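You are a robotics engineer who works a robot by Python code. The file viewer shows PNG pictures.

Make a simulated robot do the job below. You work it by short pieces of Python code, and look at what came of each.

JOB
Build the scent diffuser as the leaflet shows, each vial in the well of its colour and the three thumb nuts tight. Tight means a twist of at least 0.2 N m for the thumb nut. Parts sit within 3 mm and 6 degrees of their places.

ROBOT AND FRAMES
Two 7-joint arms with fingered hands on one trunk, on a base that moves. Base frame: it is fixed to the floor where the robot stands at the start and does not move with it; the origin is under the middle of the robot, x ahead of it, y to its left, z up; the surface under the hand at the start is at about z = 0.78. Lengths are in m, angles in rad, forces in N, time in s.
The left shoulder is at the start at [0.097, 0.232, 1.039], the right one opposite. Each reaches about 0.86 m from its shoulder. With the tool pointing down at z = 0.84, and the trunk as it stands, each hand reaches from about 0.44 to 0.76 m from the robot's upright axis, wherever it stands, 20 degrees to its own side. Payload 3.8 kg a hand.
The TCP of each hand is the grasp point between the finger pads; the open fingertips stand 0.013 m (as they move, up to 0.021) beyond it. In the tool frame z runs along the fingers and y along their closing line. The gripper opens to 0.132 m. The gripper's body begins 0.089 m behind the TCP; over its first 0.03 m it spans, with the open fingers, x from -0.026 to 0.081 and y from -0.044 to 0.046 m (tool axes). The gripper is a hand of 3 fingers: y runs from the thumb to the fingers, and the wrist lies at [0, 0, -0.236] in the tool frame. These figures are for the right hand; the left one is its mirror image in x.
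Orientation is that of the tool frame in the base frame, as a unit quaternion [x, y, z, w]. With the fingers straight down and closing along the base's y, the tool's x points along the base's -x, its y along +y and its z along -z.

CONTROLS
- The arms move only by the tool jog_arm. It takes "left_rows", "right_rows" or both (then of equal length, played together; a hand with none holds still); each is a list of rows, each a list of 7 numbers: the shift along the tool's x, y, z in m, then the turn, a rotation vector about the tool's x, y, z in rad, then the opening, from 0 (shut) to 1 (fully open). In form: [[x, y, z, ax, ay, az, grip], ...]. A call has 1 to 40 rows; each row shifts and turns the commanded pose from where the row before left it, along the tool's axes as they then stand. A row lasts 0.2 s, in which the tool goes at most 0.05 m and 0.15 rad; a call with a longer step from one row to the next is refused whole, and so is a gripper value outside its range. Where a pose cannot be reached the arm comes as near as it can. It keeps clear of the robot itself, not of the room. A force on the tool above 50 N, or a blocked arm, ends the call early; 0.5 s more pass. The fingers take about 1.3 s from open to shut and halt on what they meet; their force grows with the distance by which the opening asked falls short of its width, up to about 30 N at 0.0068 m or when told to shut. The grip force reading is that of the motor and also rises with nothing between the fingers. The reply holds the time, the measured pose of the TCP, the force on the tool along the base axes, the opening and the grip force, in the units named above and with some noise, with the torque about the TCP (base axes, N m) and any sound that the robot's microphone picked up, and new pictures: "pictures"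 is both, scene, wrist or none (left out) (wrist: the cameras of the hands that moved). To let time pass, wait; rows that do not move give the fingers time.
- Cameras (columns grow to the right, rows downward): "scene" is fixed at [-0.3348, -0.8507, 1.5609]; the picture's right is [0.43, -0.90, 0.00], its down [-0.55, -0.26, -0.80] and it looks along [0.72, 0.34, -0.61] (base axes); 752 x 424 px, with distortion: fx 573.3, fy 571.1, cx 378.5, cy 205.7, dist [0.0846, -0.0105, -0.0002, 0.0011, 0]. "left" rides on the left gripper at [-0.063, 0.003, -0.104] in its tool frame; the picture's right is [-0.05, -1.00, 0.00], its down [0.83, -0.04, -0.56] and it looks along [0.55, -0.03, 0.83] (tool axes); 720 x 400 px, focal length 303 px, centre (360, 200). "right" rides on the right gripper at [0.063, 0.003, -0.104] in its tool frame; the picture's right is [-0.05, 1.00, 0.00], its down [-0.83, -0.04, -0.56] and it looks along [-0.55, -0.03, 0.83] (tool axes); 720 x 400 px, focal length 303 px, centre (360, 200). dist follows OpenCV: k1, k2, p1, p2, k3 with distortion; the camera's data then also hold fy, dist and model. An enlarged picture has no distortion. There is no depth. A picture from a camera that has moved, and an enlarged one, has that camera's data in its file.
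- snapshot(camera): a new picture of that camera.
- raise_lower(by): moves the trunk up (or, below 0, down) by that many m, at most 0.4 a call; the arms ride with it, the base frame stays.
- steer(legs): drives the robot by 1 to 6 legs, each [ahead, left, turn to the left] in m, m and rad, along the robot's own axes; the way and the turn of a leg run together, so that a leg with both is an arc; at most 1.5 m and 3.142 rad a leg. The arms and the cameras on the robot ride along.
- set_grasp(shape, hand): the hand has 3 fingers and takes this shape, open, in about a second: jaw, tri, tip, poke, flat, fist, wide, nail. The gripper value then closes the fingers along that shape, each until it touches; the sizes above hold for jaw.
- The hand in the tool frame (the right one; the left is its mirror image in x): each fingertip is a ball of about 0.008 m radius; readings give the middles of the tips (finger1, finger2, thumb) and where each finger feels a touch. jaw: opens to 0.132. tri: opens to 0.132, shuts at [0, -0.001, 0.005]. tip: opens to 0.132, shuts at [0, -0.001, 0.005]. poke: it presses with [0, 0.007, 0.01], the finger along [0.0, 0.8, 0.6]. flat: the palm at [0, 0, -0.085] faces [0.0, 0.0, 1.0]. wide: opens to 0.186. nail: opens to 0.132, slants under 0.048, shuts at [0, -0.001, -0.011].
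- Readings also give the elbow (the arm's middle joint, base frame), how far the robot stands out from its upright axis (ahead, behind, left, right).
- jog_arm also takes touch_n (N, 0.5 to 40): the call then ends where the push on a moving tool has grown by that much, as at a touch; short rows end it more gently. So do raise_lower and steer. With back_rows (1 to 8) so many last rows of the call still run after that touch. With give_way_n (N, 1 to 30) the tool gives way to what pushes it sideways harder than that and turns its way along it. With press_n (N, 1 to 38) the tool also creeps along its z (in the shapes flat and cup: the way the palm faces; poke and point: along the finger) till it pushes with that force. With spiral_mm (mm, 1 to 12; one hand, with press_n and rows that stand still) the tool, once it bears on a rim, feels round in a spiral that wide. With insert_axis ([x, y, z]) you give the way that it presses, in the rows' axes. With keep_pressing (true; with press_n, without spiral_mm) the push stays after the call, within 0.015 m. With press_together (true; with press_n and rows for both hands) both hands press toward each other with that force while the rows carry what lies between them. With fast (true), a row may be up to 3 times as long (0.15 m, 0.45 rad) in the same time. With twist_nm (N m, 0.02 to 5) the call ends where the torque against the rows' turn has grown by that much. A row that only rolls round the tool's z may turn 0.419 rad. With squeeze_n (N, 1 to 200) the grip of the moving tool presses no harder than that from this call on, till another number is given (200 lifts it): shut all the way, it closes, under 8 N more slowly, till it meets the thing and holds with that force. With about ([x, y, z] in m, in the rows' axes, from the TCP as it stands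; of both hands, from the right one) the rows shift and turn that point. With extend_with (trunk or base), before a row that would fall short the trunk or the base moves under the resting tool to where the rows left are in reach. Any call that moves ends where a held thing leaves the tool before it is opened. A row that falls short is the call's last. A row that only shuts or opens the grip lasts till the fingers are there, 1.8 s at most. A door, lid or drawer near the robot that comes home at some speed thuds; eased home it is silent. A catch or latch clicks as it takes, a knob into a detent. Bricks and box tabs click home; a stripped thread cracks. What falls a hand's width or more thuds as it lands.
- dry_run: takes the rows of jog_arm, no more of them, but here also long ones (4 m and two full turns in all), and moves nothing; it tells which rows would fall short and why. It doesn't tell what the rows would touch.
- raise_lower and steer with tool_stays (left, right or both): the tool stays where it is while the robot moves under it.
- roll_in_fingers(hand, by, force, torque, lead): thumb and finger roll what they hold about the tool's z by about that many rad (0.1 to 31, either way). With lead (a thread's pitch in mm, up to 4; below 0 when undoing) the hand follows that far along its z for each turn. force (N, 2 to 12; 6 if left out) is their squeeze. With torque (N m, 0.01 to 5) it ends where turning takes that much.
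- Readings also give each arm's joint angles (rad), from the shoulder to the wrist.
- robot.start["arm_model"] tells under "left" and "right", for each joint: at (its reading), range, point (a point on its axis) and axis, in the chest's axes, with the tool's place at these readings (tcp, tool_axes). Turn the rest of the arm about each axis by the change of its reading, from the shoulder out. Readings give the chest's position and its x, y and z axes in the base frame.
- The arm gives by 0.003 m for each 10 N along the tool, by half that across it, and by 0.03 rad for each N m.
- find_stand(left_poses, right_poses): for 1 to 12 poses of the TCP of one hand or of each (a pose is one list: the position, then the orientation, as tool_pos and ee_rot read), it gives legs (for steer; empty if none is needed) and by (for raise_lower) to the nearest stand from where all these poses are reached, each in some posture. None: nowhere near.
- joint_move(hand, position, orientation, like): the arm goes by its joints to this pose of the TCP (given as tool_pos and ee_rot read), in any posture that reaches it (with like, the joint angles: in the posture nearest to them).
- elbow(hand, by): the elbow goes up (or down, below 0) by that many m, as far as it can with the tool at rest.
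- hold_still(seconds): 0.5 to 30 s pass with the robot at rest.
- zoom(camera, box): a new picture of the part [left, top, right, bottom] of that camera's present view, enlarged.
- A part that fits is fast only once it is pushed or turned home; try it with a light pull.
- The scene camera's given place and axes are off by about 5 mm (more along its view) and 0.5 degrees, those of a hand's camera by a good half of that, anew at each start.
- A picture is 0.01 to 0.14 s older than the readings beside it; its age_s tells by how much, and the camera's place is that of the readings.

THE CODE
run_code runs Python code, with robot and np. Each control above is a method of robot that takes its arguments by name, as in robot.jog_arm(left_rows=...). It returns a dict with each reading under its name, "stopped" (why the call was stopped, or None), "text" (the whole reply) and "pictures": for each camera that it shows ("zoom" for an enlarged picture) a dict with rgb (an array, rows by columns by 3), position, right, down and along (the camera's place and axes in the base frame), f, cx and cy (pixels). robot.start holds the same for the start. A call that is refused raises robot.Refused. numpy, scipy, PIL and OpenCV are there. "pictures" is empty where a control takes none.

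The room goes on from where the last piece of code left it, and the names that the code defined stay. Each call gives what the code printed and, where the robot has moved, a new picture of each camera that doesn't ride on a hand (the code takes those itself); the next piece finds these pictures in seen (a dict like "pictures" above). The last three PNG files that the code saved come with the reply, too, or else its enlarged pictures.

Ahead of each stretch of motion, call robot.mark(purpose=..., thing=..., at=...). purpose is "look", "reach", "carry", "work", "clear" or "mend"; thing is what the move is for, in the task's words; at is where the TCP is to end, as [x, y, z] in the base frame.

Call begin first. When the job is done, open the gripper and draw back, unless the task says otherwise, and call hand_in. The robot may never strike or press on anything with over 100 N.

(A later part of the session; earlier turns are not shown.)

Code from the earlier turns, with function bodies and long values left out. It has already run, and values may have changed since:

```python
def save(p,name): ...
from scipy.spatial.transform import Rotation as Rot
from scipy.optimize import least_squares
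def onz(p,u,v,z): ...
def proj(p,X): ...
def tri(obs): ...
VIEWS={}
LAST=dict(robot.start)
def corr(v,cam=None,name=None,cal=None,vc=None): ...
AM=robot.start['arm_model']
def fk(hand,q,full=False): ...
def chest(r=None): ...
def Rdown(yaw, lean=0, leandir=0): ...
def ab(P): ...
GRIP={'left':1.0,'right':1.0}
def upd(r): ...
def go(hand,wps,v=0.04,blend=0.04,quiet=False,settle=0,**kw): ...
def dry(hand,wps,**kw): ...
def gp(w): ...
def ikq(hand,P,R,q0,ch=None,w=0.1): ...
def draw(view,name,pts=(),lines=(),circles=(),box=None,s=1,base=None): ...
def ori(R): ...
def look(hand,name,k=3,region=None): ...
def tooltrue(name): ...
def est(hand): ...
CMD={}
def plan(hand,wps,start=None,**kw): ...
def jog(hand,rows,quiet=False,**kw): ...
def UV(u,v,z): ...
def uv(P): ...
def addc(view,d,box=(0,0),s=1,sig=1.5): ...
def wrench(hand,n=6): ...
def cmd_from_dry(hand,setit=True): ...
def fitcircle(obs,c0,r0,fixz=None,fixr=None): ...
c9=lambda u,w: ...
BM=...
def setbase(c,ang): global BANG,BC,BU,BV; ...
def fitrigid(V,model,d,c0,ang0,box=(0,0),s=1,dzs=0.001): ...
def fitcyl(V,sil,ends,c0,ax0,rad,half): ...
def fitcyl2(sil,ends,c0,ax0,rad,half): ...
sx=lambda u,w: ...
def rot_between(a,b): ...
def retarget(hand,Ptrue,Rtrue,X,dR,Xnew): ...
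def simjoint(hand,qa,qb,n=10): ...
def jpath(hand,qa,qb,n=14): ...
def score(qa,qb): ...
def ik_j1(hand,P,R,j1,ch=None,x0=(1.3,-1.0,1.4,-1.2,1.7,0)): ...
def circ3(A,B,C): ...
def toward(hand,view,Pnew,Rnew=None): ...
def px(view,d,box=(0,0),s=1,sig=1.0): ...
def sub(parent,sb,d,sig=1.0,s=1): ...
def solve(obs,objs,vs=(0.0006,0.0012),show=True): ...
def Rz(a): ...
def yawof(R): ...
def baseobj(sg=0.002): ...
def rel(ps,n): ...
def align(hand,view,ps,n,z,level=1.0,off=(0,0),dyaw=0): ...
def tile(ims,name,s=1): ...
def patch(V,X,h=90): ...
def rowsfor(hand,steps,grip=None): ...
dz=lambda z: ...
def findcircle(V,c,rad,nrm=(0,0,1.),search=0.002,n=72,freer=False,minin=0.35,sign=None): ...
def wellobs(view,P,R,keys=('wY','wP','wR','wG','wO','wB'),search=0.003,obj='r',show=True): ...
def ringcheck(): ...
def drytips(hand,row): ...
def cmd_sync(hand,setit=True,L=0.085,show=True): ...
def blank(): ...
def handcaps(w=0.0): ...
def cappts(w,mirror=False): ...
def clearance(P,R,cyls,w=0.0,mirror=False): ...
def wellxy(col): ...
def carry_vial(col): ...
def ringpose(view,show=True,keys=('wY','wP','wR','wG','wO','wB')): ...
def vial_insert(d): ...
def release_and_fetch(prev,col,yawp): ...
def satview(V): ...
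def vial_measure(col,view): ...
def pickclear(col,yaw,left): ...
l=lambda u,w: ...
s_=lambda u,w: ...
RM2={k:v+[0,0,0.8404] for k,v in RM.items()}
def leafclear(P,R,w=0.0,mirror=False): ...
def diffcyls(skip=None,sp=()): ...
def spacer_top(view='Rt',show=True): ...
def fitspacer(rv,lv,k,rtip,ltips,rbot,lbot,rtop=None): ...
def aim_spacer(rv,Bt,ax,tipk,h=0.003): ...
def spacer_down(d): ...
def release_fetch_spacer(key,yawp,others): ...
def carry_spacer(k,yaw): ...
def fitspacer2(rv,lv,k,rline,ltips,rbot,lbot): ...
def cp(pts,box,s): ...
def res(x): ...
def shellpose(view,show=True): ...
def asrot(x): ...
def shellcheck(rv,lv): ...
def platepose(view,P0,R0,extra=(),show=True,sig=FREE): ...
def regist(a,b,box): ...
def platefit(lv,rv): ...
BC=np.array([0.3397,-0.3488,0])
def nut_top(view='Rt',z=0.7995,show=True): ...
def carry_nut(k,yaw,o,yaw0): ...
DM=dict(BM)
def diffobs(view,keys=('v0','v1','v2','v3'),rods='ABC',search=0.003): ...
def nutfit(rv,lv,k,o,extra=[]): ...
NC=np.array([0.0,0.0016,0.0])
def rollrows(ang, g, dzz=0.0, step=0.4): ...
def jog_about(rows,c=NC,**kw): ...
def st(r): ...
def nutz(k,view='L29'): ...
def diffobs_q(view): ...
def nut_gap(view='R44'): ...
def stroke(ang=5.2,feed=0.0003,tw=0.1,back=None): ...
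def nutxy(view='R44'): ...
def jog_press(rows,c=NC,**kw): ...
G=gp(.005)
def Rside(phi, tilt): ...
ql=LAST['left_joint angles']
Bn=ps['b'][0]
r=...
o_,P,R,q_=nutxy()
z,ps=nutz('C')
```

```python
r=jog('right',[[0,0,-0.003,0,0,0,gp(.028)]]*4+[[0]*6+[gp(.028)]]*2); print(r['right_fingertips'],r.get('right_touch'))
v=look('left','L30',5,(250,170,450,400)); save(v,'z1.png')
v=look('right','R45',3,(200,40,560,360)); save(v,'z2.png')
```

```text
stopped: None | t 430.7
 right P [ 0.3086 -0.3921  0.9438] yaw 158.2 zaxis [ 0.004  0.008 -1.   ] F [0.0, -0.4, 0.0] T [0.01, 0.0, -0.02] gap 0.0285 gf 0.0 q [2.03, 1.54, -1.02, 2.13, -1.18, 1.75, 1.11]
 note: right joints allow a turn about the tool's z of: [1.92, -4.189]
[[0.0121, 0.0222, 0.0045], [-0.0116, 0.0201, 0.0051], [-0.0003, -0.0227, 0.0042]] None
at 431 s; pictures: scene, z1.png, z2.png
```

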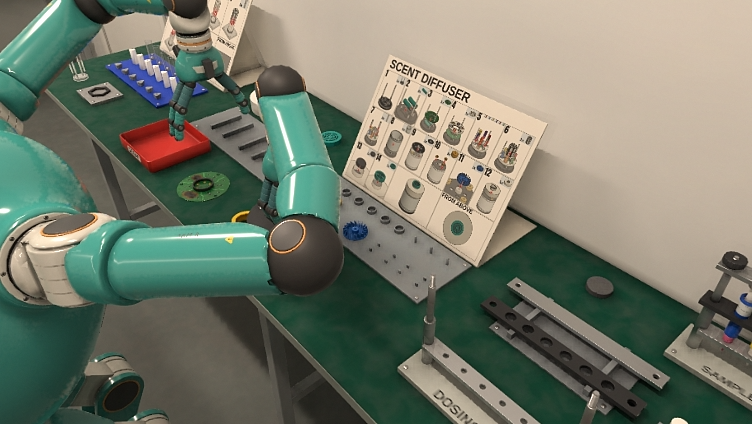

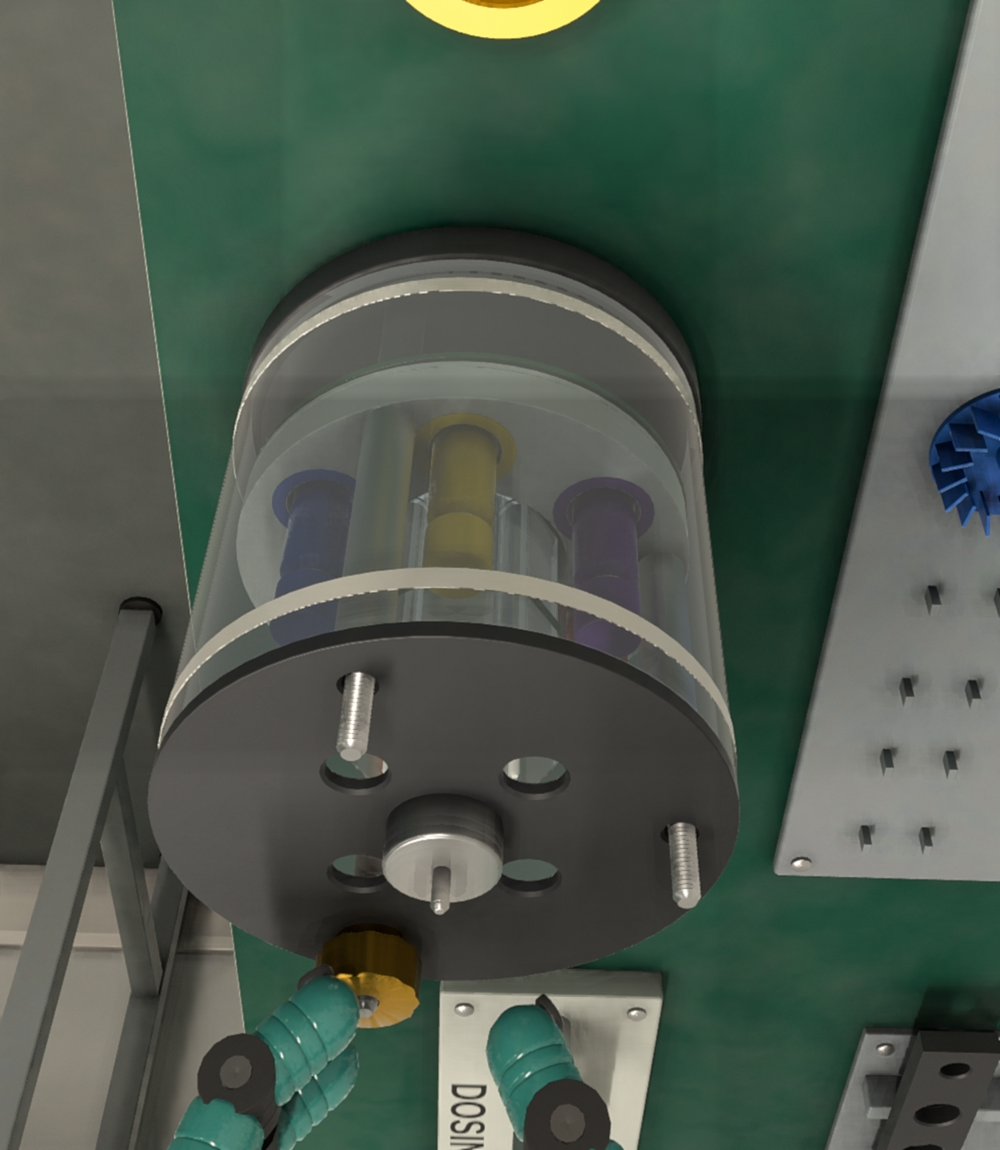

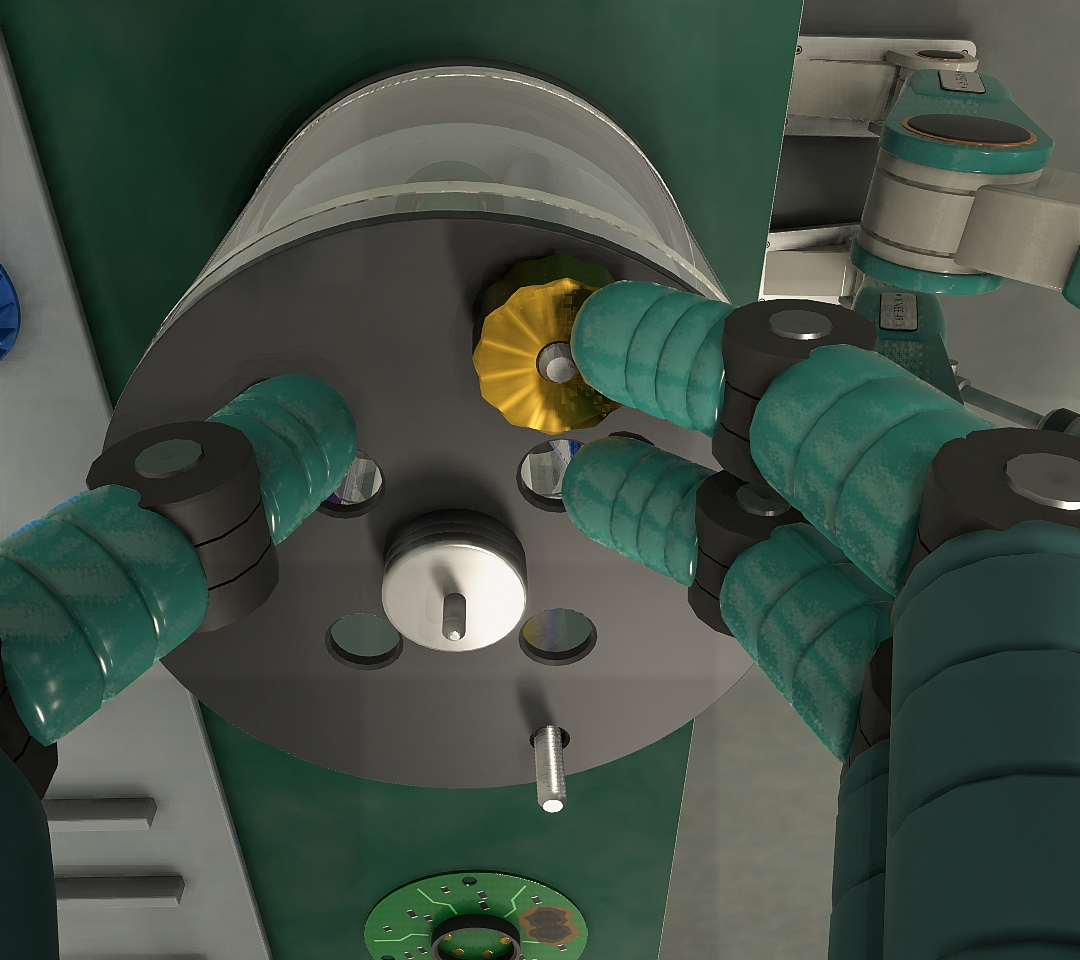

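```python
obs=px('L30',{'b:rodA':(351,754),'b:rodB':(687,901),'b:shaft':(439,909)})+px('R45',{'b:rodA':(553,805),'b:shaft':(456,636),'b:rodC':(560,369)})
ps=solve(obs,{'b':(DM,BC.copy(),Rz(BANG),np.array([.01,.01,1e-4,1e-5,1e-5,0.2]))}); print(ps['b'][0],yawof(ps['b'][1]))
BC=ps['b'][0]*[1,1,0]; setbase(BC,yawof(ps['b'][1]))
obs+=diffobs('L30',rods='')+diffobs('R45',rods='')
ps=solve(obs,{'b':(DM,BC.copy(),Rz(BANG),np.array([.01,.01,1e-4,1e-5,1e-5,0.2]))}); print(ps['b'][0],yawof(ps['b'][1]),ab(ps['b'][0]))
BC=ps['b'][0]*[1,1,0]; setbase(BC,yawof(ps['b'][1])); ROD={k:UV(*BM['rod'+k]) for k in 'ABC'}
draw('L30','z1.png',circles=[(BC+dz(0.794+0.0127),.065),(BC+dz(0.794+0.108),.065),(BC+dz(0.913),.065),(BC+dz(0.781),.066)]+[(BC+Rz(BANG).apply(RM2[k]),0.0087) for k in ('wY','wP','wB')])
```

```text
rms 2.03 [('R45', 'b:shaft', np.float64(3.6))] {'L30': [0.2, -0.1, 0.1, -0.3, -0.4, 0.5], 'R45': [-0.2, 0.1, 0.5, -0.0, 0.0, -0.0]}
[ 0.3292 -0.3518 -0.    ] -23.08995968638322
L30 ['b:v0', 'b:v1', 'b:v3']
R45 ['b:v0', 'b:v1']
rms 1.85 [('R45', 'b:shaft', np.float64(3.4))] {'L30': [0.3, -0.1, 0.1, -0.0, -0.7, 0.7], 'R45': [-0.3, 0.1, 0.5, 0.1, -0.1, -0.2]}
[ 0.3291 -0.3518 -0.    ] -23.190932167450566 [ 0.4421 -0.1914]
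at 431 s; pictures: z1.png
```

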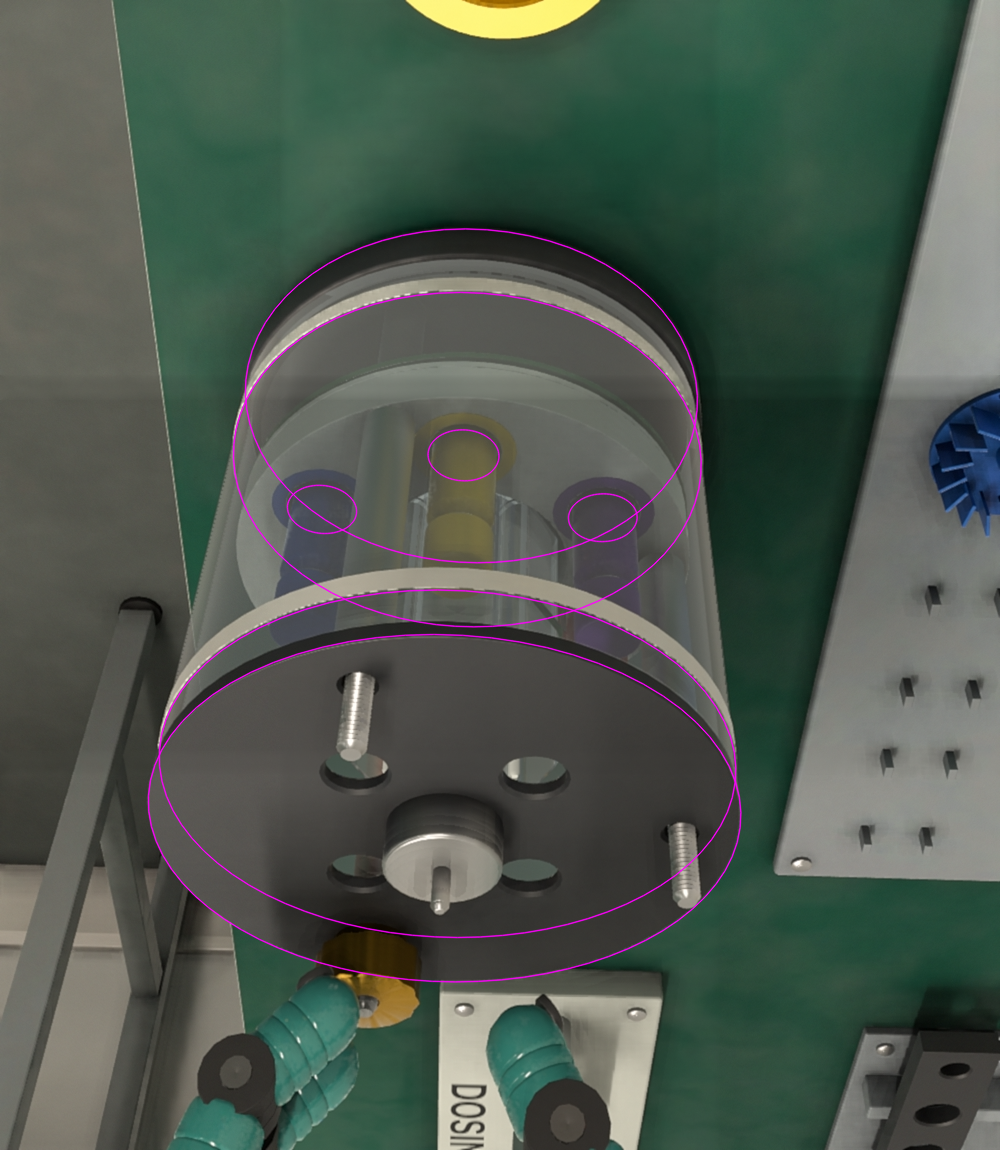

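```python
def Rside2(phi,tilt): return Rdown(phi-90,90-tilt,phi)
V=corr('L22'); 
# tape ring from the right view R39
Vr=corr('R39'); g=findcircle(Vr,onz(Vr,135,461,0.80),0.026,search=0.004,freer=True); print('tape',g)
Vr=corr('R38'); 
print(tri([(corr('R39'),135,460),(corr('R37'),328,756)]))
cmd_sync('left'); Pc,Rc=CMD['left']
def side_wps(phi,tilt,z):
    R_=Rside2(phi,tilt); P_=np.array([BC[0],BC[1],z]); e=np.array([np.cos(np.radians(phi)),np.sin(np.radians(phi)),0])
    return [(Pc*0.6+(P_+0.15*e+dz(0.09))*0.4,Rdown(80,25,phi),0.85),(P_+0.15*e+dz(0.07),Rdown(phi-90+15,70,phi),1.0),(P_+0.10*e+dz(0.025),R_,None),(P_+0.01*e,None,0.9,0.015)]
for phi in (75,85):
    wps=side_wps(phi,6,0.874); rows=plan('left',wps,v=0.04,blend=[0.03,0.04,0.03]); t=robot.dry_run(left_rows=rows)['text']; print(phi,len(rows),t[:400])
    q=np.array(LAST['left_joint angles']); P,R=Pc,Rc; c,C=chest()
    for i,row in enumerate(rows):
        P=P+R.apply(row[:3]); R=R*Rot.from_rotvec(row[3:6]); q,e=ikq('left',P,R,q)
        if i%4==3 or i==len(rows)-1:
            X,Rr=cappts(0.085,True); W=P+R.apply(X); print(i,P.round(3),q.round(2),'low %.3f'%(W[:,2]-Rr).min(),'wrist',(P+R.apply([0,0,-.236])).round(3))
blank()
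```

```text
tape None
(array([ 0.3986, -0.2004,  0.7999]), [0.1, 0.1])
cmd [ 0.4395 -0.1267  1.0015] yaw 156.05 z [-0.0021 -0.0023 -1.    ] n 13 res 0.27 | was [ 0.44  -0.125  1.   ] yaw 156.00 z [ 0.  0. -1.]
75 33 every row is in reach
left fingertips at the last pose, as now bent (base frame): [[0.4, -0.368, 0.885], [0.401, -0.366, 0.861], [0.259, -0.327, 0.873]]
3 [ 0.429 -0.138  0.996] [ 2.35  1.02 -1.14  1.94 -1.2   1.62  1.02] low 0.967 wrist [ 0.423 -0.099  1.229]
7 [ 0.418 -0.15   0.99 ] [ 2.23  1.07 -1.04  2.03 -1.24  1.5   0.57] low 0.945 wrist [ 0.425 -0.074  1.213]
11 [ 0.407 -0.163  0.982] [ 2.1   1.1  -0.94  2.12 -1.31  1.35  0.13] low 0.920 wrist [ 0.426 -0.053  1.189]
15 [ 0.393 -0.178  0.969] [ 1.93  1.18 -0.88  2.33 -1.57  1.09 -0.16] low 0.896 wrist [ 0.403 -0.016  1.14 ]
19 [ 0.38  -0.194  0.955] [ 1.72  1.23 -0.88  2.43 -1.8   0.76 -0.57] low 0.888 wrist [0.407 0.006 1.078]
23 [ 0.366 -0.218  0.933] [ 1.53  1.18 -0.96  2.38 -1.91  0.4  -1.13] low 0.893 wrist [0.423 0.    1.002]
27 [ 0.349 -0.279  0.892] [ 1.35  0.88 -0.99  2.21 -2.27  0.28 -1.3 ] low 0.871 wrist [ 0.409 -0.053  0.917]
31 [ 0.334 -0.334  0.876] [ 1.36  0.68 -1.01  2.07 -2.35  0.33 -1.31] low 0.855 wrist [ 0.395 -0.107  0.901]
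32 [ 0.332 -0.342  0.874] [ 1.37  0.65 -1.02  2.04 -2.36  0.34 -1.31] low 0.853 wrist [ 0.392 -0.115  0.899]
85 32 left hand would fall short: row 19, 20, 21, 22, 23, 24, 25 (row 19: joint 4, 6 at its end (1 is at the shoulder); short by 0.007 m and 0.122 rad; another posture of the arm reaches the last pose; with extend_with the robot looks for a place from which the rows are in reach)
left fingertips at the last pose, as now bent (base frame): [[0.402, -0.356, 0.885], [0.402, -0.353, 0.861], [0.256, -0.34, 0
3 [ 0.425 -0.138  0.996] [ 2.37  1.01 -1.15  1.96 -1.21  1.63  1.05] low 0.966 wrist [ 0.413 -0.1    1.229]
7 [ 0.411 -0.149  0.99 ] [ 2.27  1.06 -1.05  2.08 -1.28  1.5   0.63] low 0.944 wrist [ 0.404 -0.073  1.214]
11 [ 0.395 -0.161  0.982] [ 2.15  1.1  -0.96  2.21 -1.38  1.35  0.23] low 0.921 wrist [ 0.396 -0.048  1.189]
15 [ 0.375 -0.177  0.968] [ 2.01  1.16 -0.94  2.46 -1.74  1.12  0.06] low 0.897 wrist [ 0.36  -0.01   1.134]
19 [ 0.356 -0.193  0.952] [ 1.19  0.04 -0.07  2.51 -2.29  2.01 -1.04] low 0.892 wrist [0.355 0.014 1.065]
23 [ 0.34  -0.232  0.917] [ 0.73 -0.31 -0.1   2.48 -2.42  1.69 -2.02] low 0.885 wrist [ 0.358 -0.002  0.965]
27 [ 0.334 -0.291  0.888] [ 0.61 -0.33 -0.23  2.28 -2.42  1.39 -2.3 ] low 0.867 wrist [ 0.355 -0.057  0.913]
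31 [ 0.33  -0.342  0.874] [ 0.64 -0.38 -0.28  2.11 -2.49  1.27 -2.36] low 0.853 wrist [ 0.35  -0.108  0.899]
at 431 s; pictures: scene, z0.png
```

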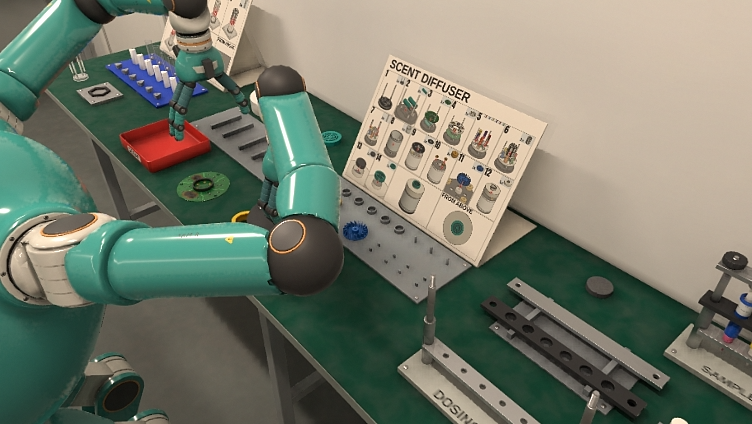

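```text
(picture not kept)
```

```python
TAPE=np.array([0.3986,-0.2004,0.80])
def side_wps(phi,tilt,z):
    R_=Rside(phi,tilt); P_=np.array([BC[0],BC[1],z]); e=np.array([np.cos(np.radians(phi)),np.sin(np.radians(phi)),0])
    return [(P_+0.15*e+dz(0.075),Rdown(phi+90,58,phi),1.0),(P_+0.085*e+dz(0.026),R_,None),(P_+0.02*e+dz(0.012),None,0.93,0.02),(P_,None,0.85,0.008)]
for phi in (72,78):
    wps=side_wps(phi,6,0.877); rows=plan('left',wps,v=0.04,blend=[0.04,0.03,0.01]); t=robot.dry_run(left_rows=rows)['text']; print(phi,len(rows),t[:400])
    q=np.array(LAST['left_joint angles']); P,R=Pc,Rc; c,C=chest()
    for i,row in enumerate(rows):
        P=P+R.apply(row[:3]); R=R*Rot.from_rotvec(row[3:6]); q,e=ikq('left',P,R,q)
        if i%3==2 or i==len(rows)-1:
            X,Rr=cappts(0.085,True); W=P+R.apply(X); el=c+C@fk('left',q,True)[2][3]
            print(i,P.round(3),q.round(2),'low %.3f'%(W[:,2]-Rr).min(),'tape %.3f'%clearance(P,R,[(*TAPE,0.027)],0.085,True),'wrist',(P+R.apply([0,0,-.236])).round(3),'elbow',el.round(3))
blank()
```

```text
72 18 every row is in reach
left fingertips at the last pose, as now bent (base frame): [[0.258, -0.334, 0.864], [0.257, -0.336, 0.888], [0.398, -0.379, 0.876]]
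2 [ 0.416 -0.157  0.984] [ 2.27  1.1  -1.15  1.99 -1.14  1.38  1.48] low 0.965 tape 0.187 wrist [ 0.446 -0.077  1.204] elbow [0.504 0.209 1.139]
5 [ 0.392 -0.188  0.964] [ 2.04  1.21 -1.08  2.19 -1.27  0.94  1.53] low 0.943 tape 0.166 wrist [ 0.444 -0.035  1.136] elbow [0.507 0.254 1.091]
8 [ 0.37  -0.227  0.937] [ 1.76  1.18 -1.09  2.3  -1.62  0.47  1.64] low 0.906 tape 0.126 wrist [ 0.437 -0.023  1.035] elbow [0.509 0.267 1.023]
11 [ 0.352 -0.281  0.902] [ 1.44  0.92 -1.05  2.17 -2.    0.21  1.63] low 0.829 tape 0.030 wrist [ 0.425 -0.058  0.927] elbow [0.494 0.232 0.907]
14 [ 0.335 -0.333  0.888] [ 1.42  0.71 -1.03  2.05 -2.12  0.3   1.66] low 0.816 tape 0.016 wrist [ 0.408 -0.109  0.913] elbow [0.482 0.177 0.87 ]
17 [ 0.329 -0.352  0.877] [ 1.42  0.64 -1.04  1.99 -2.15  0.3   1.66] low 0.804 tape 0.015 wrist [ 0.402 -0.129  0.902] elbow [0.475 0.158 0.859]
78 19 every row is in reach
left fingertips at the last pose, as now bent (base frame): [[0.257, -0.342, 0.864], [0.256, -0.344, 0.888], [0.401, -0.371, 0.876]]
2 [ 0.413 -0.153  0.985] [ 2.3   1.1  -1.16  2.01 -1.16  1.4   1.54] low 0.966 tape 0.189 wrist [ 0.435 -0.077  1.207] elbow [0.502 0.208 1.144]
5 [ 0.384 -0.182  0.967] [ 2.11  1.21 -1.1   2.25 -1.34  0.97  1.7 ] low 0.945 tape 0.166 wrist [ 0.421 -0.032  1.146] elbow [0.505 0.252 1.105]
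8 [ 0.361 -0.215  0.944] [ 1.81  1.2  -1.07  2.41 -1.88  0.6   2.02] low 0.922 tape 0.140 wrist [ 0.404 -0.012  1.057] elbow [0.509 0.268 1.038]
11 [ 0.347 -0.267  0.907] [ 1.34  0.91 -0.95  2.31 -2.46  0.38  2.06] low 0.837 tape 0.047 wrist [ 0.396 -0.038  0.937] elbow [0.482 0.244 0.885]
14 [ 0.336 -0.321  0.892] [ 1.35  0.71 -0.99  2.16 -2.54  0.41  2.04] low 0.819 tape 0.022 wrist [ 0.385 -0.091  0.916] elbow [0.472 0.188 0.853]
17 [ 0.33  -0.346  0.881] [ 1.36  0.63 -1.01  2.08 -2.57  0.4   2.02] low 0.808 tape 0.020 wrist [ 0.379 -0.116  0.905] elbow [0.466 0.163 0.844]
18 [ 0.329 -0.352  0.877] [ 1.36  0.61 -1.02  2.06 -2.57  0.4   2.02] low 0.804 tape 0.021 wrist [ 0.378 -0.122  0.902] elbow [0.464 0.158 0.841]
at 431 s; pictures: scene, z0.png
```

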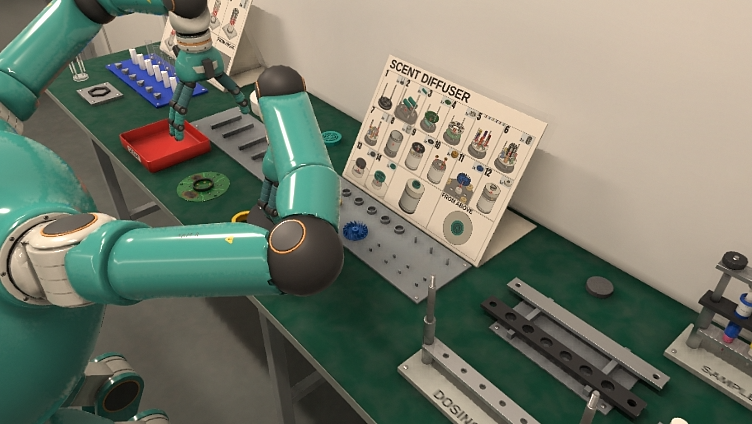

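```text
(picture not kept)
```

```python
c,C=chest(); rg=np.array(AM['left']['range'])
def ik_elb(hand,P,R,zel,q0):
    Pt=C.T@(np.array(P)-c); Rt=C.T@R.as_matrix(); rg=np.array(AM[hand]['range'])
    def res(q):
        T,A,pts=fk(hand,q,True); return np.concatenate([(T-Pt)*100,Rot.from_matrix(Rt.T@A).as_rotvec()*20,[((c+C@pts[3])[2]-zel)*10],0.01*(q-q0)])
    s=least_squares(res,np.clip(q0,rg[:,0]+1e-3,rg[:,1]-1e-3),bounds=(rg[:,0],rg[:,1])); return s.x,np.linalg.norm(s.fun[:7]),c+C@fk(hand,s.x,True)[2][3]
print(LAST['left_joint angles'],LAST['left_elbow'],c+C@fk('left',LAST['left_joint angles'],True)[2][3])
for phi in (65,72):
  e=np.array([np.cos(np.radians(phi)),np.sin(np.radians(phi)),0]); R_=Rside(phi,15); P_=np.array([BC[0],BC[1],0.867])
  for nm,Pp in (('pre',P_+0.085*e+dz(0.035)),('end',P_)):
    q=np.array([1.7,0.8,-1.1,2.1,-2.0,0.5,1.7])
    for zel in (0.92,0.97,1.02,1.07):
        q,err,el=ik_elb('left',Pp,R_,zel,q); print(phi,nm,zel,q.round(2),round(err,3),el.round(3))
blank()
```

```text
[2.431, 0.958, -1.253, 1.803, -1.112, 1.738, 1.428] [0.4937, 0.1597, 1.1715] [0.4926 0.16   1.1738]
65 pre 0.92 [ 1.48  0.92 -0.94  2.08 -1.4   0.48  1.11] 0.0 [0.5   0.225 0.92 ]
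65 pre 0.97 [ 1.66  1.   -1.17  2.09 -1.21  0.31  0.99] 0.0 [0.513 0.226 0.97 ]
65 pre 1.02 [ 1.86  1.05 -1.42  2.09 -0.68  0.16  0.53] 0.0 [0.519 0.22  1.02 ]
65 pre 1.07 [ 2.08  1.05 -1.69  2.09  0.65  0.15 -0.73] 0.001 [0.519 0.205 1.07 ]
65 end 0.92 [ 1.63  0.71 -1.17  1.92 -1.65  0.33  1.31] 0.0 [0.502 0.144 0.92 ]
65 end 0.97 [ 1.8   0.76 -1.38  1.92 -1.58  0.15  1.35] 0.0 [0.515 0.137 0.97 ]
65 end 1.02 [ 1.98  0.77 -1.6   1.92 -1.67 -0.04  1.54] 0.0 [0.519 0.124 1.02 ]
65 end 1.07 [ 2.17  0.74 -1.83  1.92 -1.52 -0.23  1.51] 0.0 [0.513 0.103 1.07 ]
72 pre 0.92 [ 1.47  0.94 -0.97  2.21 -1.92  0.44  1.64] 0.0 [0.499 0.233 0.92 ]
72 pre 0.97 [ 1.65  1.02 -1.19  2.22 -2.05  0.27  1.86] 0.0 [0.512 0.232 0.97 ]
72 pre 1.02 [ 1.85  1.06 -1.43  2.22 -2.6   0.13  2.47] 0.0 [0.519 0.225 1.02 ]
72 pre 1.07 [ 1.91  1.07 -1.5   2.22 -2.86  0.12  2.76] 0.378 [0.519 0.221 1.034]
72 end 0.92 [ 1.63  0.71 -1.2   2.01 -2.28  0.35  1.96] 0.0 [0.503 0.146 0.92 ]
72 end 0.97 [ 1.8   0.76 -1.4   2.01 -2.69  0.23  2.48] 0.0 [0.515 0.138 0.97 ]
72 end 1.02 [ 1.86  0.77 -1.46  2.01 -2.86  0.21  2.69] 0.355 [0.517 0.134 0.986]
72 end 1.07 [ 1.87  0.77 -1.48  2.01 -2.86  0.21  2.71] 0.832 [0.518 0.133 0.991]
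at 431 s; pictures: z0.png
```

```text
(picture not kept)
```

```python
phi=66; eL=np.array([np.cos(np.radians(phi)),np.sin(np.radians(phi)),0]); RL=Rside(phi,15); PL=np.array([BC[0],BC[1],0.867])
robot.mark(purpose='reach',thing='clear shell (to steady the diffuser)',at=PL.tolist())
wps=[(PL+0.15*eL+dz(0.085),Rdown(phi+90,50,phi),0.95),(PL+0.085*eL+dz(0.035),RL,1.0)]
dry('left',wps,v=0.035,blend=0.04)
r=go('left',wps,v=0.035,blend=0.04,settle=1); print(r['left_elbow'])
v=look('left','L31',2); save(v,'z1.png')
```

```text
12 every row is in reach
left fingertips at the last pose, as now bent (base frame): [[0.296, -0.247, 0.888], [0.293, -0.253, 0.911], [0.43, -0.308, 0.9]]
stopped: None | t 433.8
 left P [ 0.3623 -0.2731  0.9007] yaw 156.2 zaxis [-0.39  -0.884 -0.259] F [0.1, -0.2, -0.9] T [-0.02, -0.03, 0.02] gap 0.1858 gf 0.1 q [1.58, 0.98, -1.08, 2.11, -1.42, 0.35, 1.17]
 note: left joints allow a turn about the tool's z of: [4.189, -4.363]
[0.5076, 0.2289, 0.9522]
at 434 s; pictures: scene, z1.png
```

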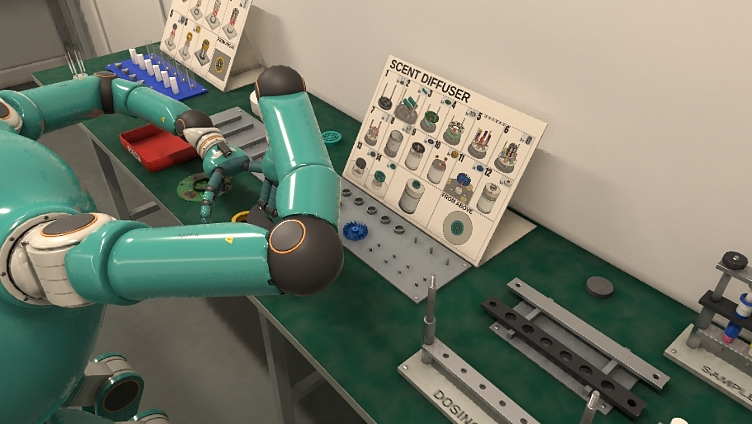

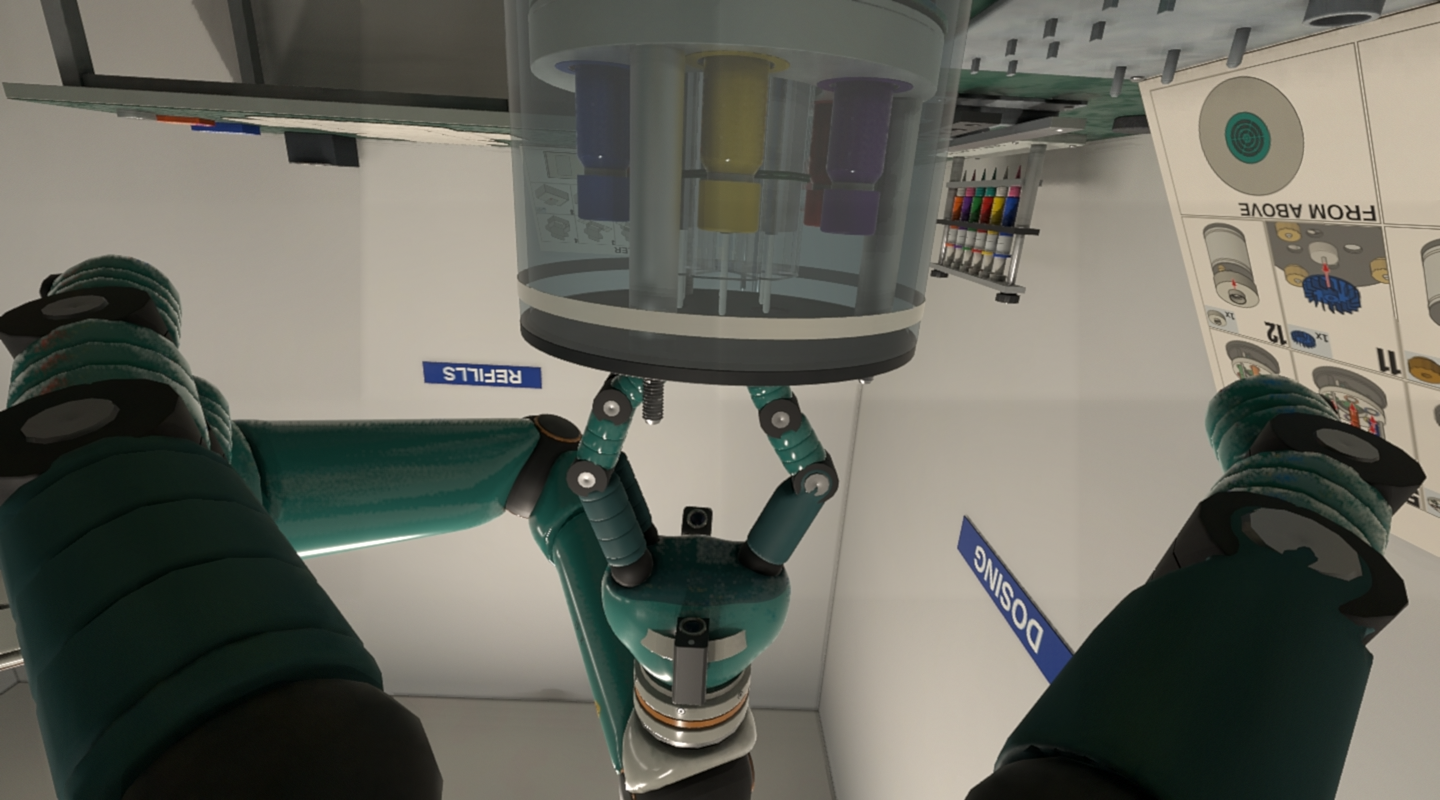

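```python
r=go('left',[(PL+0.025*eL+dz(0.008),None,0.9,0.02),(PL,None,0.80,0.008)],blend=0.01,settle=2); print(r['left_elbow'])
v=look('left','L31',2); P,R=tooltrue('L31'); print('shell axis in tool',R.inv().apply(np.array([BC[0],BC[1],P[2]])-P),P); save(v,'z1.png')
v=look('right','R45',2); save(v,'z2.png')
```

```text
stopped: None | t 436.3
 left P [ 0.3309 -0.3528  0.8675] yaw 156.2 zaxis [-0.39  -0.883 -0.261] F [0.3, -0.1, 0.2] T [-0.01, 0.03, 0.0] gap 0.1422 gf 0.0 q [1.64, 0.71, -1.19, 1.92, -1.75, 0.32, 1.42]
 note: left joints allow a turn about the tool's z of: [5.585, -1.745]
[0.4996, 0.1431, 0.9242]
shell axis in tool [-0.      0.0017 -0.0001] [ 0.3306 -0.3526  0.8669]
at 436 s; pictures: scene, z1.png, z2.png
```

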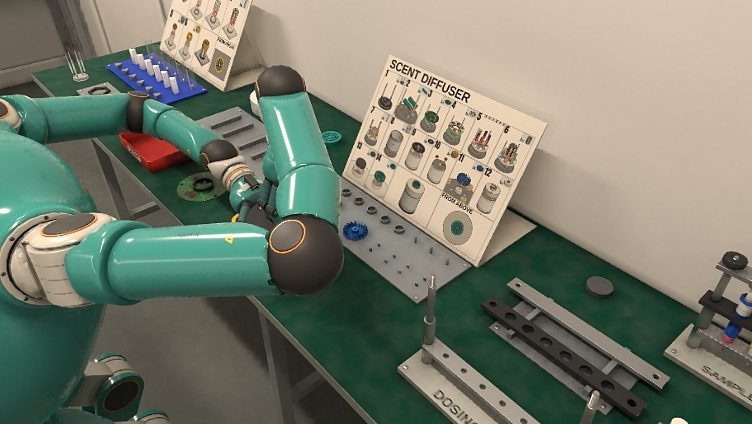

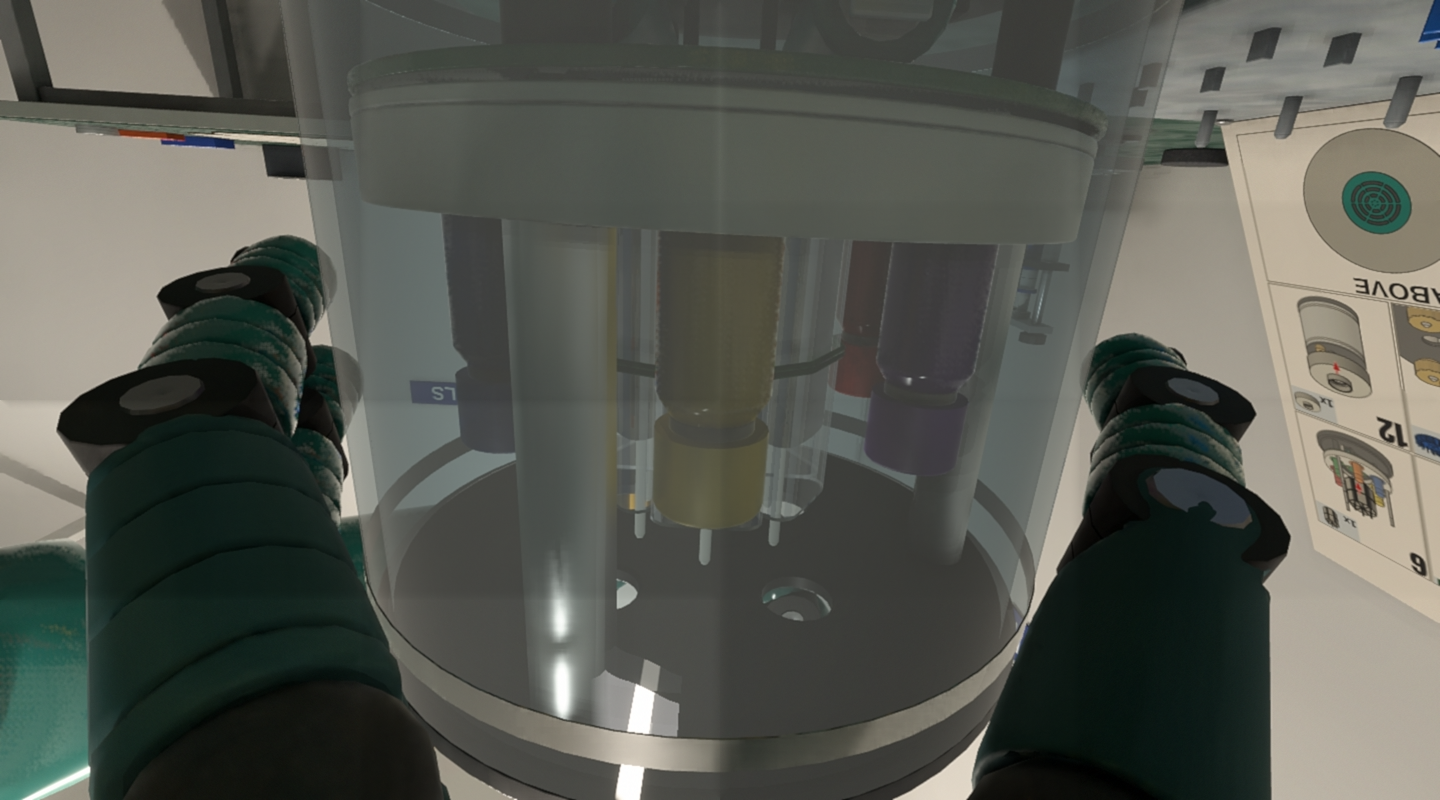

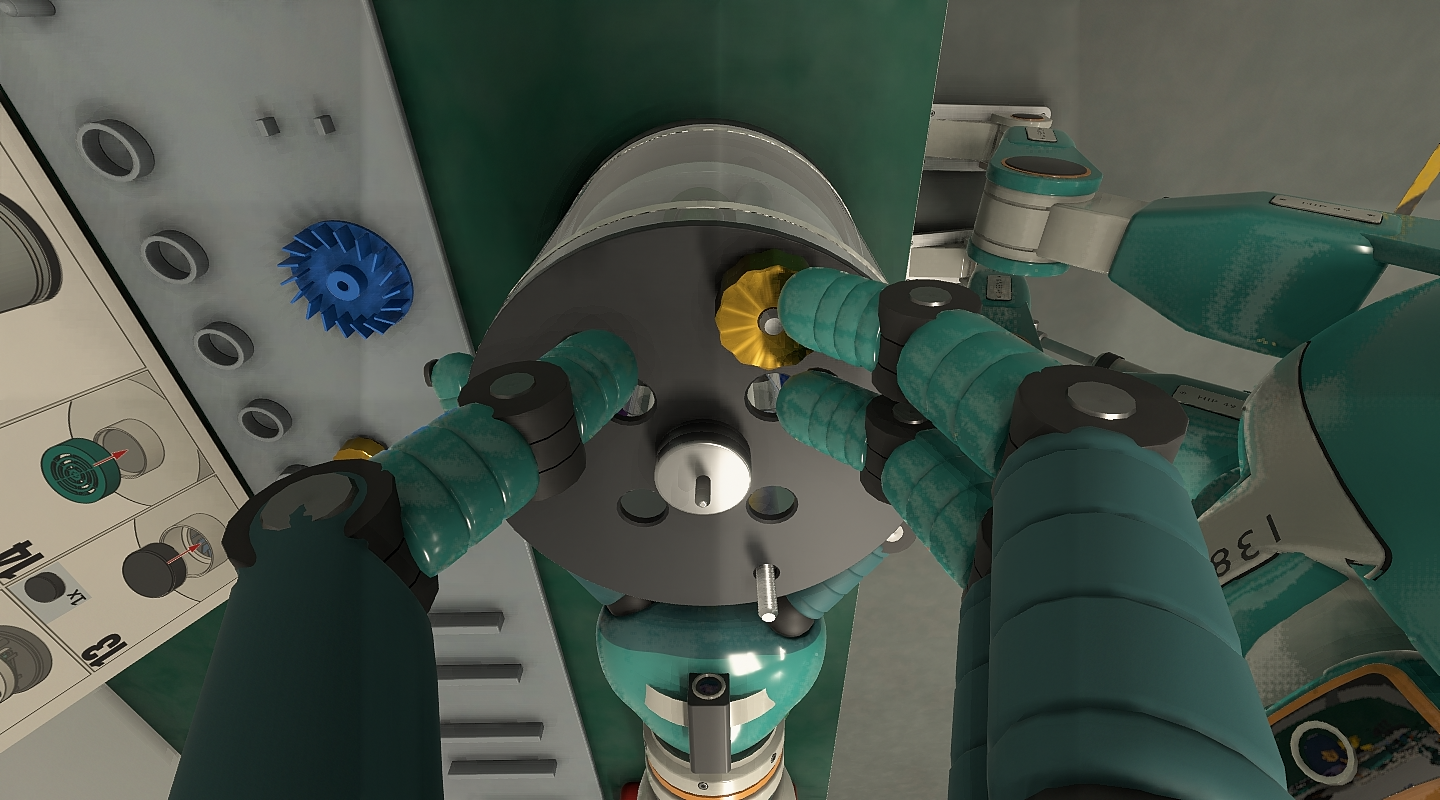

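```python
robot.mark(purpose='work',thing='clear shell (hold the diffuser steady)',at=PL.tolist())
r=jog('left',[[0,0.0014,0,0,0,0,0.74],[0]*6+[0.55],[0]*6+[0.55]],squeeze_n=14); print(r['left_fingertips'],r.get('left_touch'))
def diffpose(view,k=3,region=(200,40,560,360),rods='AB',show=True,extra=[]):
    global BC,ROD
    look('right',view,k,region); obs=diffobs(view,rods=rods)+extra
    V=corr(view); g=findcircle(V,BC+dz(0.913),0.065,search=0.003,n=144,minin=0.25)
    if g is not None and g[2]>0.3: u,w=proj(V,g[0])[0]; obs.append((view,'b:ctr',u,w,1.5))
    ps=solve(obs,{'b':(DM,BC.copy(),Rz(BANG),np.array([.004,.004,1e-4,1e-5,1e-5,0.05]))},vs=(0.0003,0.0006)); print(ps['b'][0],yawof(ps['b'][1]))
    BC=ps['b'][0]*[1,1,0]; setbase(BC,yawof(ps['b'][1])); ROD={k:UV(*BM['rod'+k]) for k in 'ABC'}; return ps
DM['ctr']=np.array([0,0,0.913])
ps=diffpose('R45',rods='AC'); save(VIEWS['R45'],'z1.png'); print(ROD)
```

```text
stopped: None | t 437.6
 left P [ 0.3294 -0.3507  0.8673] yaw 156.2 zaxis [-0.39  -0.883 -0.261] F [-1.4, 2.3, 0.3] T [0.0, -0.03, 0.13] gap 0.1276 gf 14.1 q [1.63, 0.71, -1.19, 1.93, -1.76, 0.32, 1.43]
 note: left joints allow a turn about the tool's z of: [5.585, -1.745]
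[[-0.0118, 0.0695, 0.0058], [0.012, 0.0706, 0.0053], [0.0003, -0.0734, 0.0036]] [[-0.0111, 0.064, -0.0014], [0.012, 0.0599, -0.0261], [0.0008, -0.0605, -0.0247]]
R45 ['b:v0', 'b:v1', 'b:rodA', 'b:rodC']
rms 1.50 [] {'R45': [-0.0, 0.0, 0.2, 0.1, -0.2, 0.0]}
[ 0.3295 -0.3522 -0.    ] -23.17413347163927
{'A': array([ 0.3324, -0.3003,  0.9293]), 'B': array([ 0.3773, -0.3727,  0.9293]), 'C': array([ 0.2939, -0.3902,  0.9293])}
at 438 s; pictures: scene, z1.png
```

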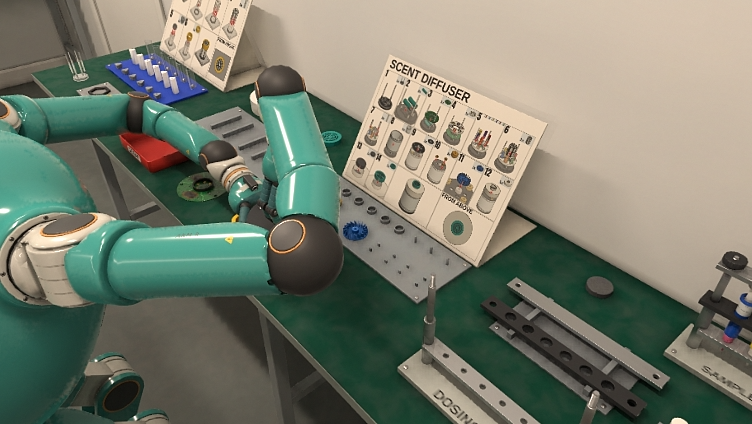

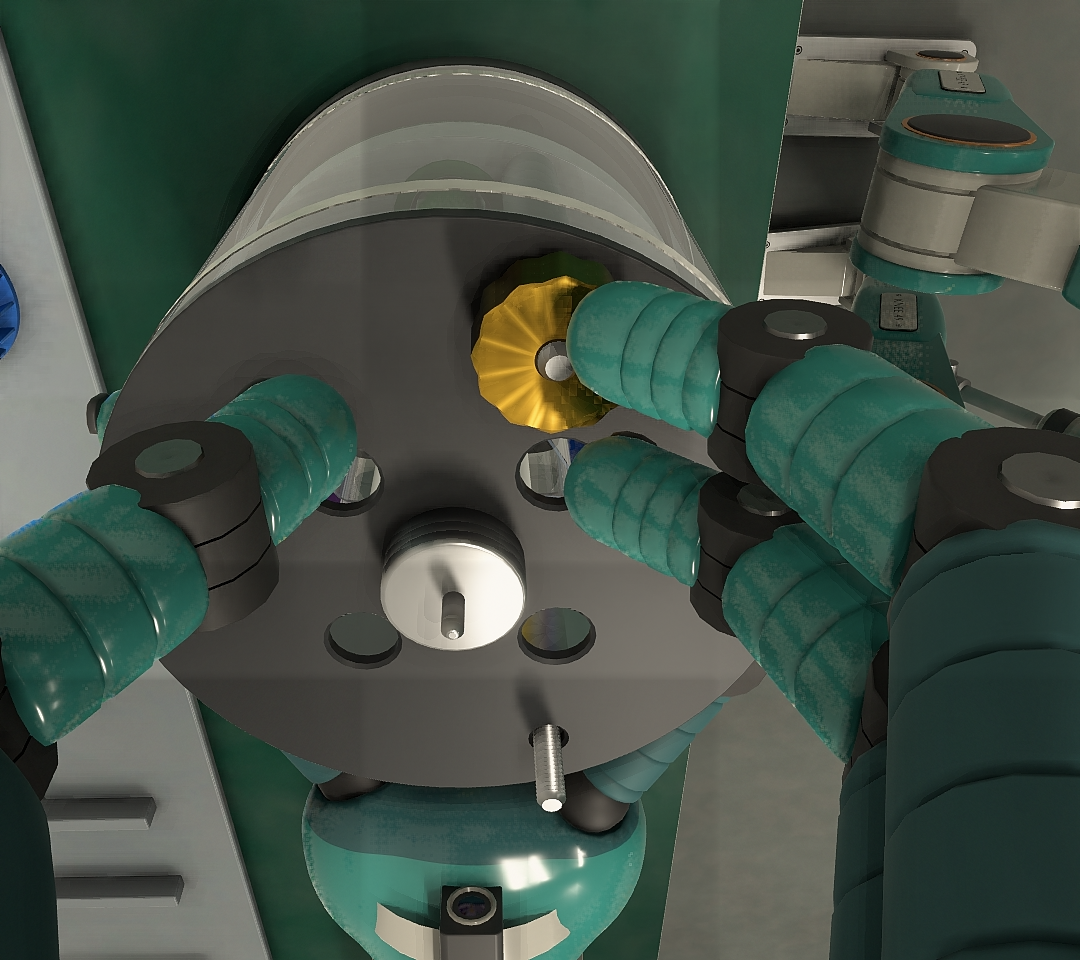

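```python
def Rtight(yaw): return Rdown(yaw)*Rot.from_rotvec([np.radians(-2),0,0])
NT=np.array([0,0.0014,0.0045])
cmd_sync('right'); Rn=Rtight(175); Pn=np.array([ROD['C'][0],ROD['C'][1],0.9225])-Rn.apply(NT); print(Pn)
robot.mark(purpose='mend',thing='thumb nut',at=Pn.tolist())
r=go('right',[(np.array([Pn[0],Pn[1],0.944]),Rn,gp(.028),0.01),(Pn+dz(0.002),None,None,0.005)],blend=0.003,settle=2)
def nutxy2(view='R44',ztop=0.927):
    look('right',view,5,(290,120,430,250)); V=corr(view); P,R=tooltrue(view); c0=P+R.apply(NT); c0[2]=0.9293
    g=findcircle(V,c0,0.00195,search=0.004,minin=0.5); X=g[0].copy(); X[2]=P[2]-0.0045
    return R.inv().apply(X-P),P,R,g[2]
o_,P,R,q_=nutxy2(); print(o_,P,CMD['right'][0],q_); save(VIEWS['R44'],'z1.png')
```

```text
cmd [ 0.3088 -0.3918  0.9441] yaw 158.17 z [ 0.0014  0.0042 -1.    ] n 13 res 0.30 | was [ 0.309  -0.392   0.9439] yaw 158.06 z [ 0.0029  0.0036 -1.    ]
[ 0.2954 -0.3903  0.9269]
stopped: None | t 439.4
 right P [ 0.2945 -0.3911  0.9301] yaw 175.1 zaxis [-0.031  0.004 -1.   ] F [-0.3, 0.1, -0.8] T [0.02, 0.0, 0.02] gap 0.0284 gf 0.1 q [1.97, 1.55, -1.0, 2.17, -1.18, 1.76, 0.83]
 note: right joints allow a turn about the tool's z of: [2.094, -3.84]
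[-0.0006  0.0013  0.0045] [ 0.2949 -0.3906  0.9303] [ 0.2954 -0.3903  0.9289] 0.9166666666666666
at 439 s; pictures: scene, z1.png
```

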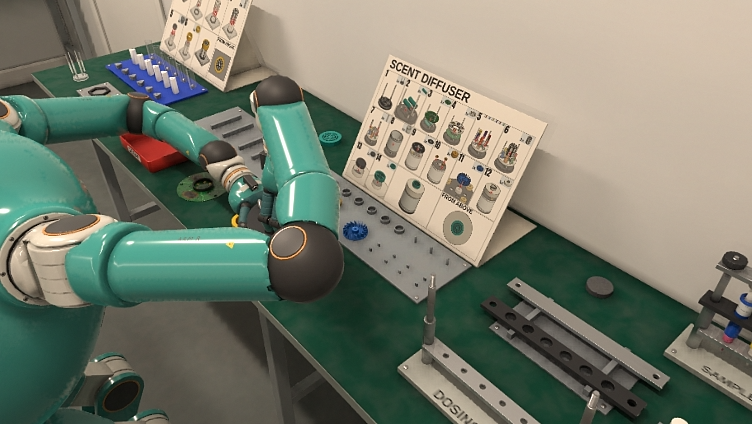

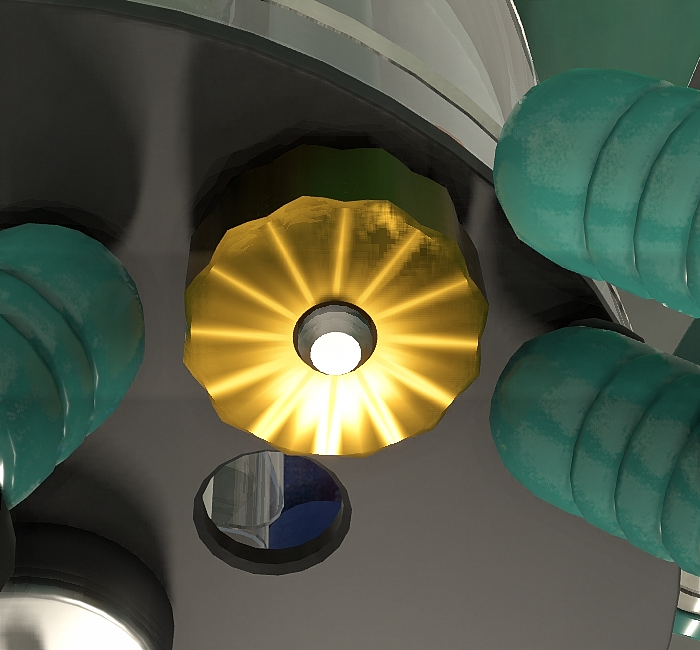

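```python
r=jog('right',rowsfor('right',[dz(-0.001)]*2+[dz(-0.0006)]*6),touch_n=2.2,quiet=True); st(r); print(r['right_fingertips'],r.get('right_touch'),est('right')[0])
```

```text
stop stopped in row 4 (right hand): the force on the tool changed by as much as was asked; the commanded pose now lies on the row's line, as far along as the tool got t 440.7 P [ 0.2943 -0.391   0.9296] F [0.1, -0.2, -0.1] T [-0.04, -0.01, -0.02] gap 0.0283 gf 0.1 q [1.97, 1.55, -1.0, 2.17, -1.18, 1.76, 0.83] None
[[0.0118, 0.0216, 0.0055], [-0.0123, 0.0219, 0.0051], [-0.0003, -0.0227, 0.0042]] None [ 0.2946 -0.3905  0.9297]
at 441 s; pictures: scene
```

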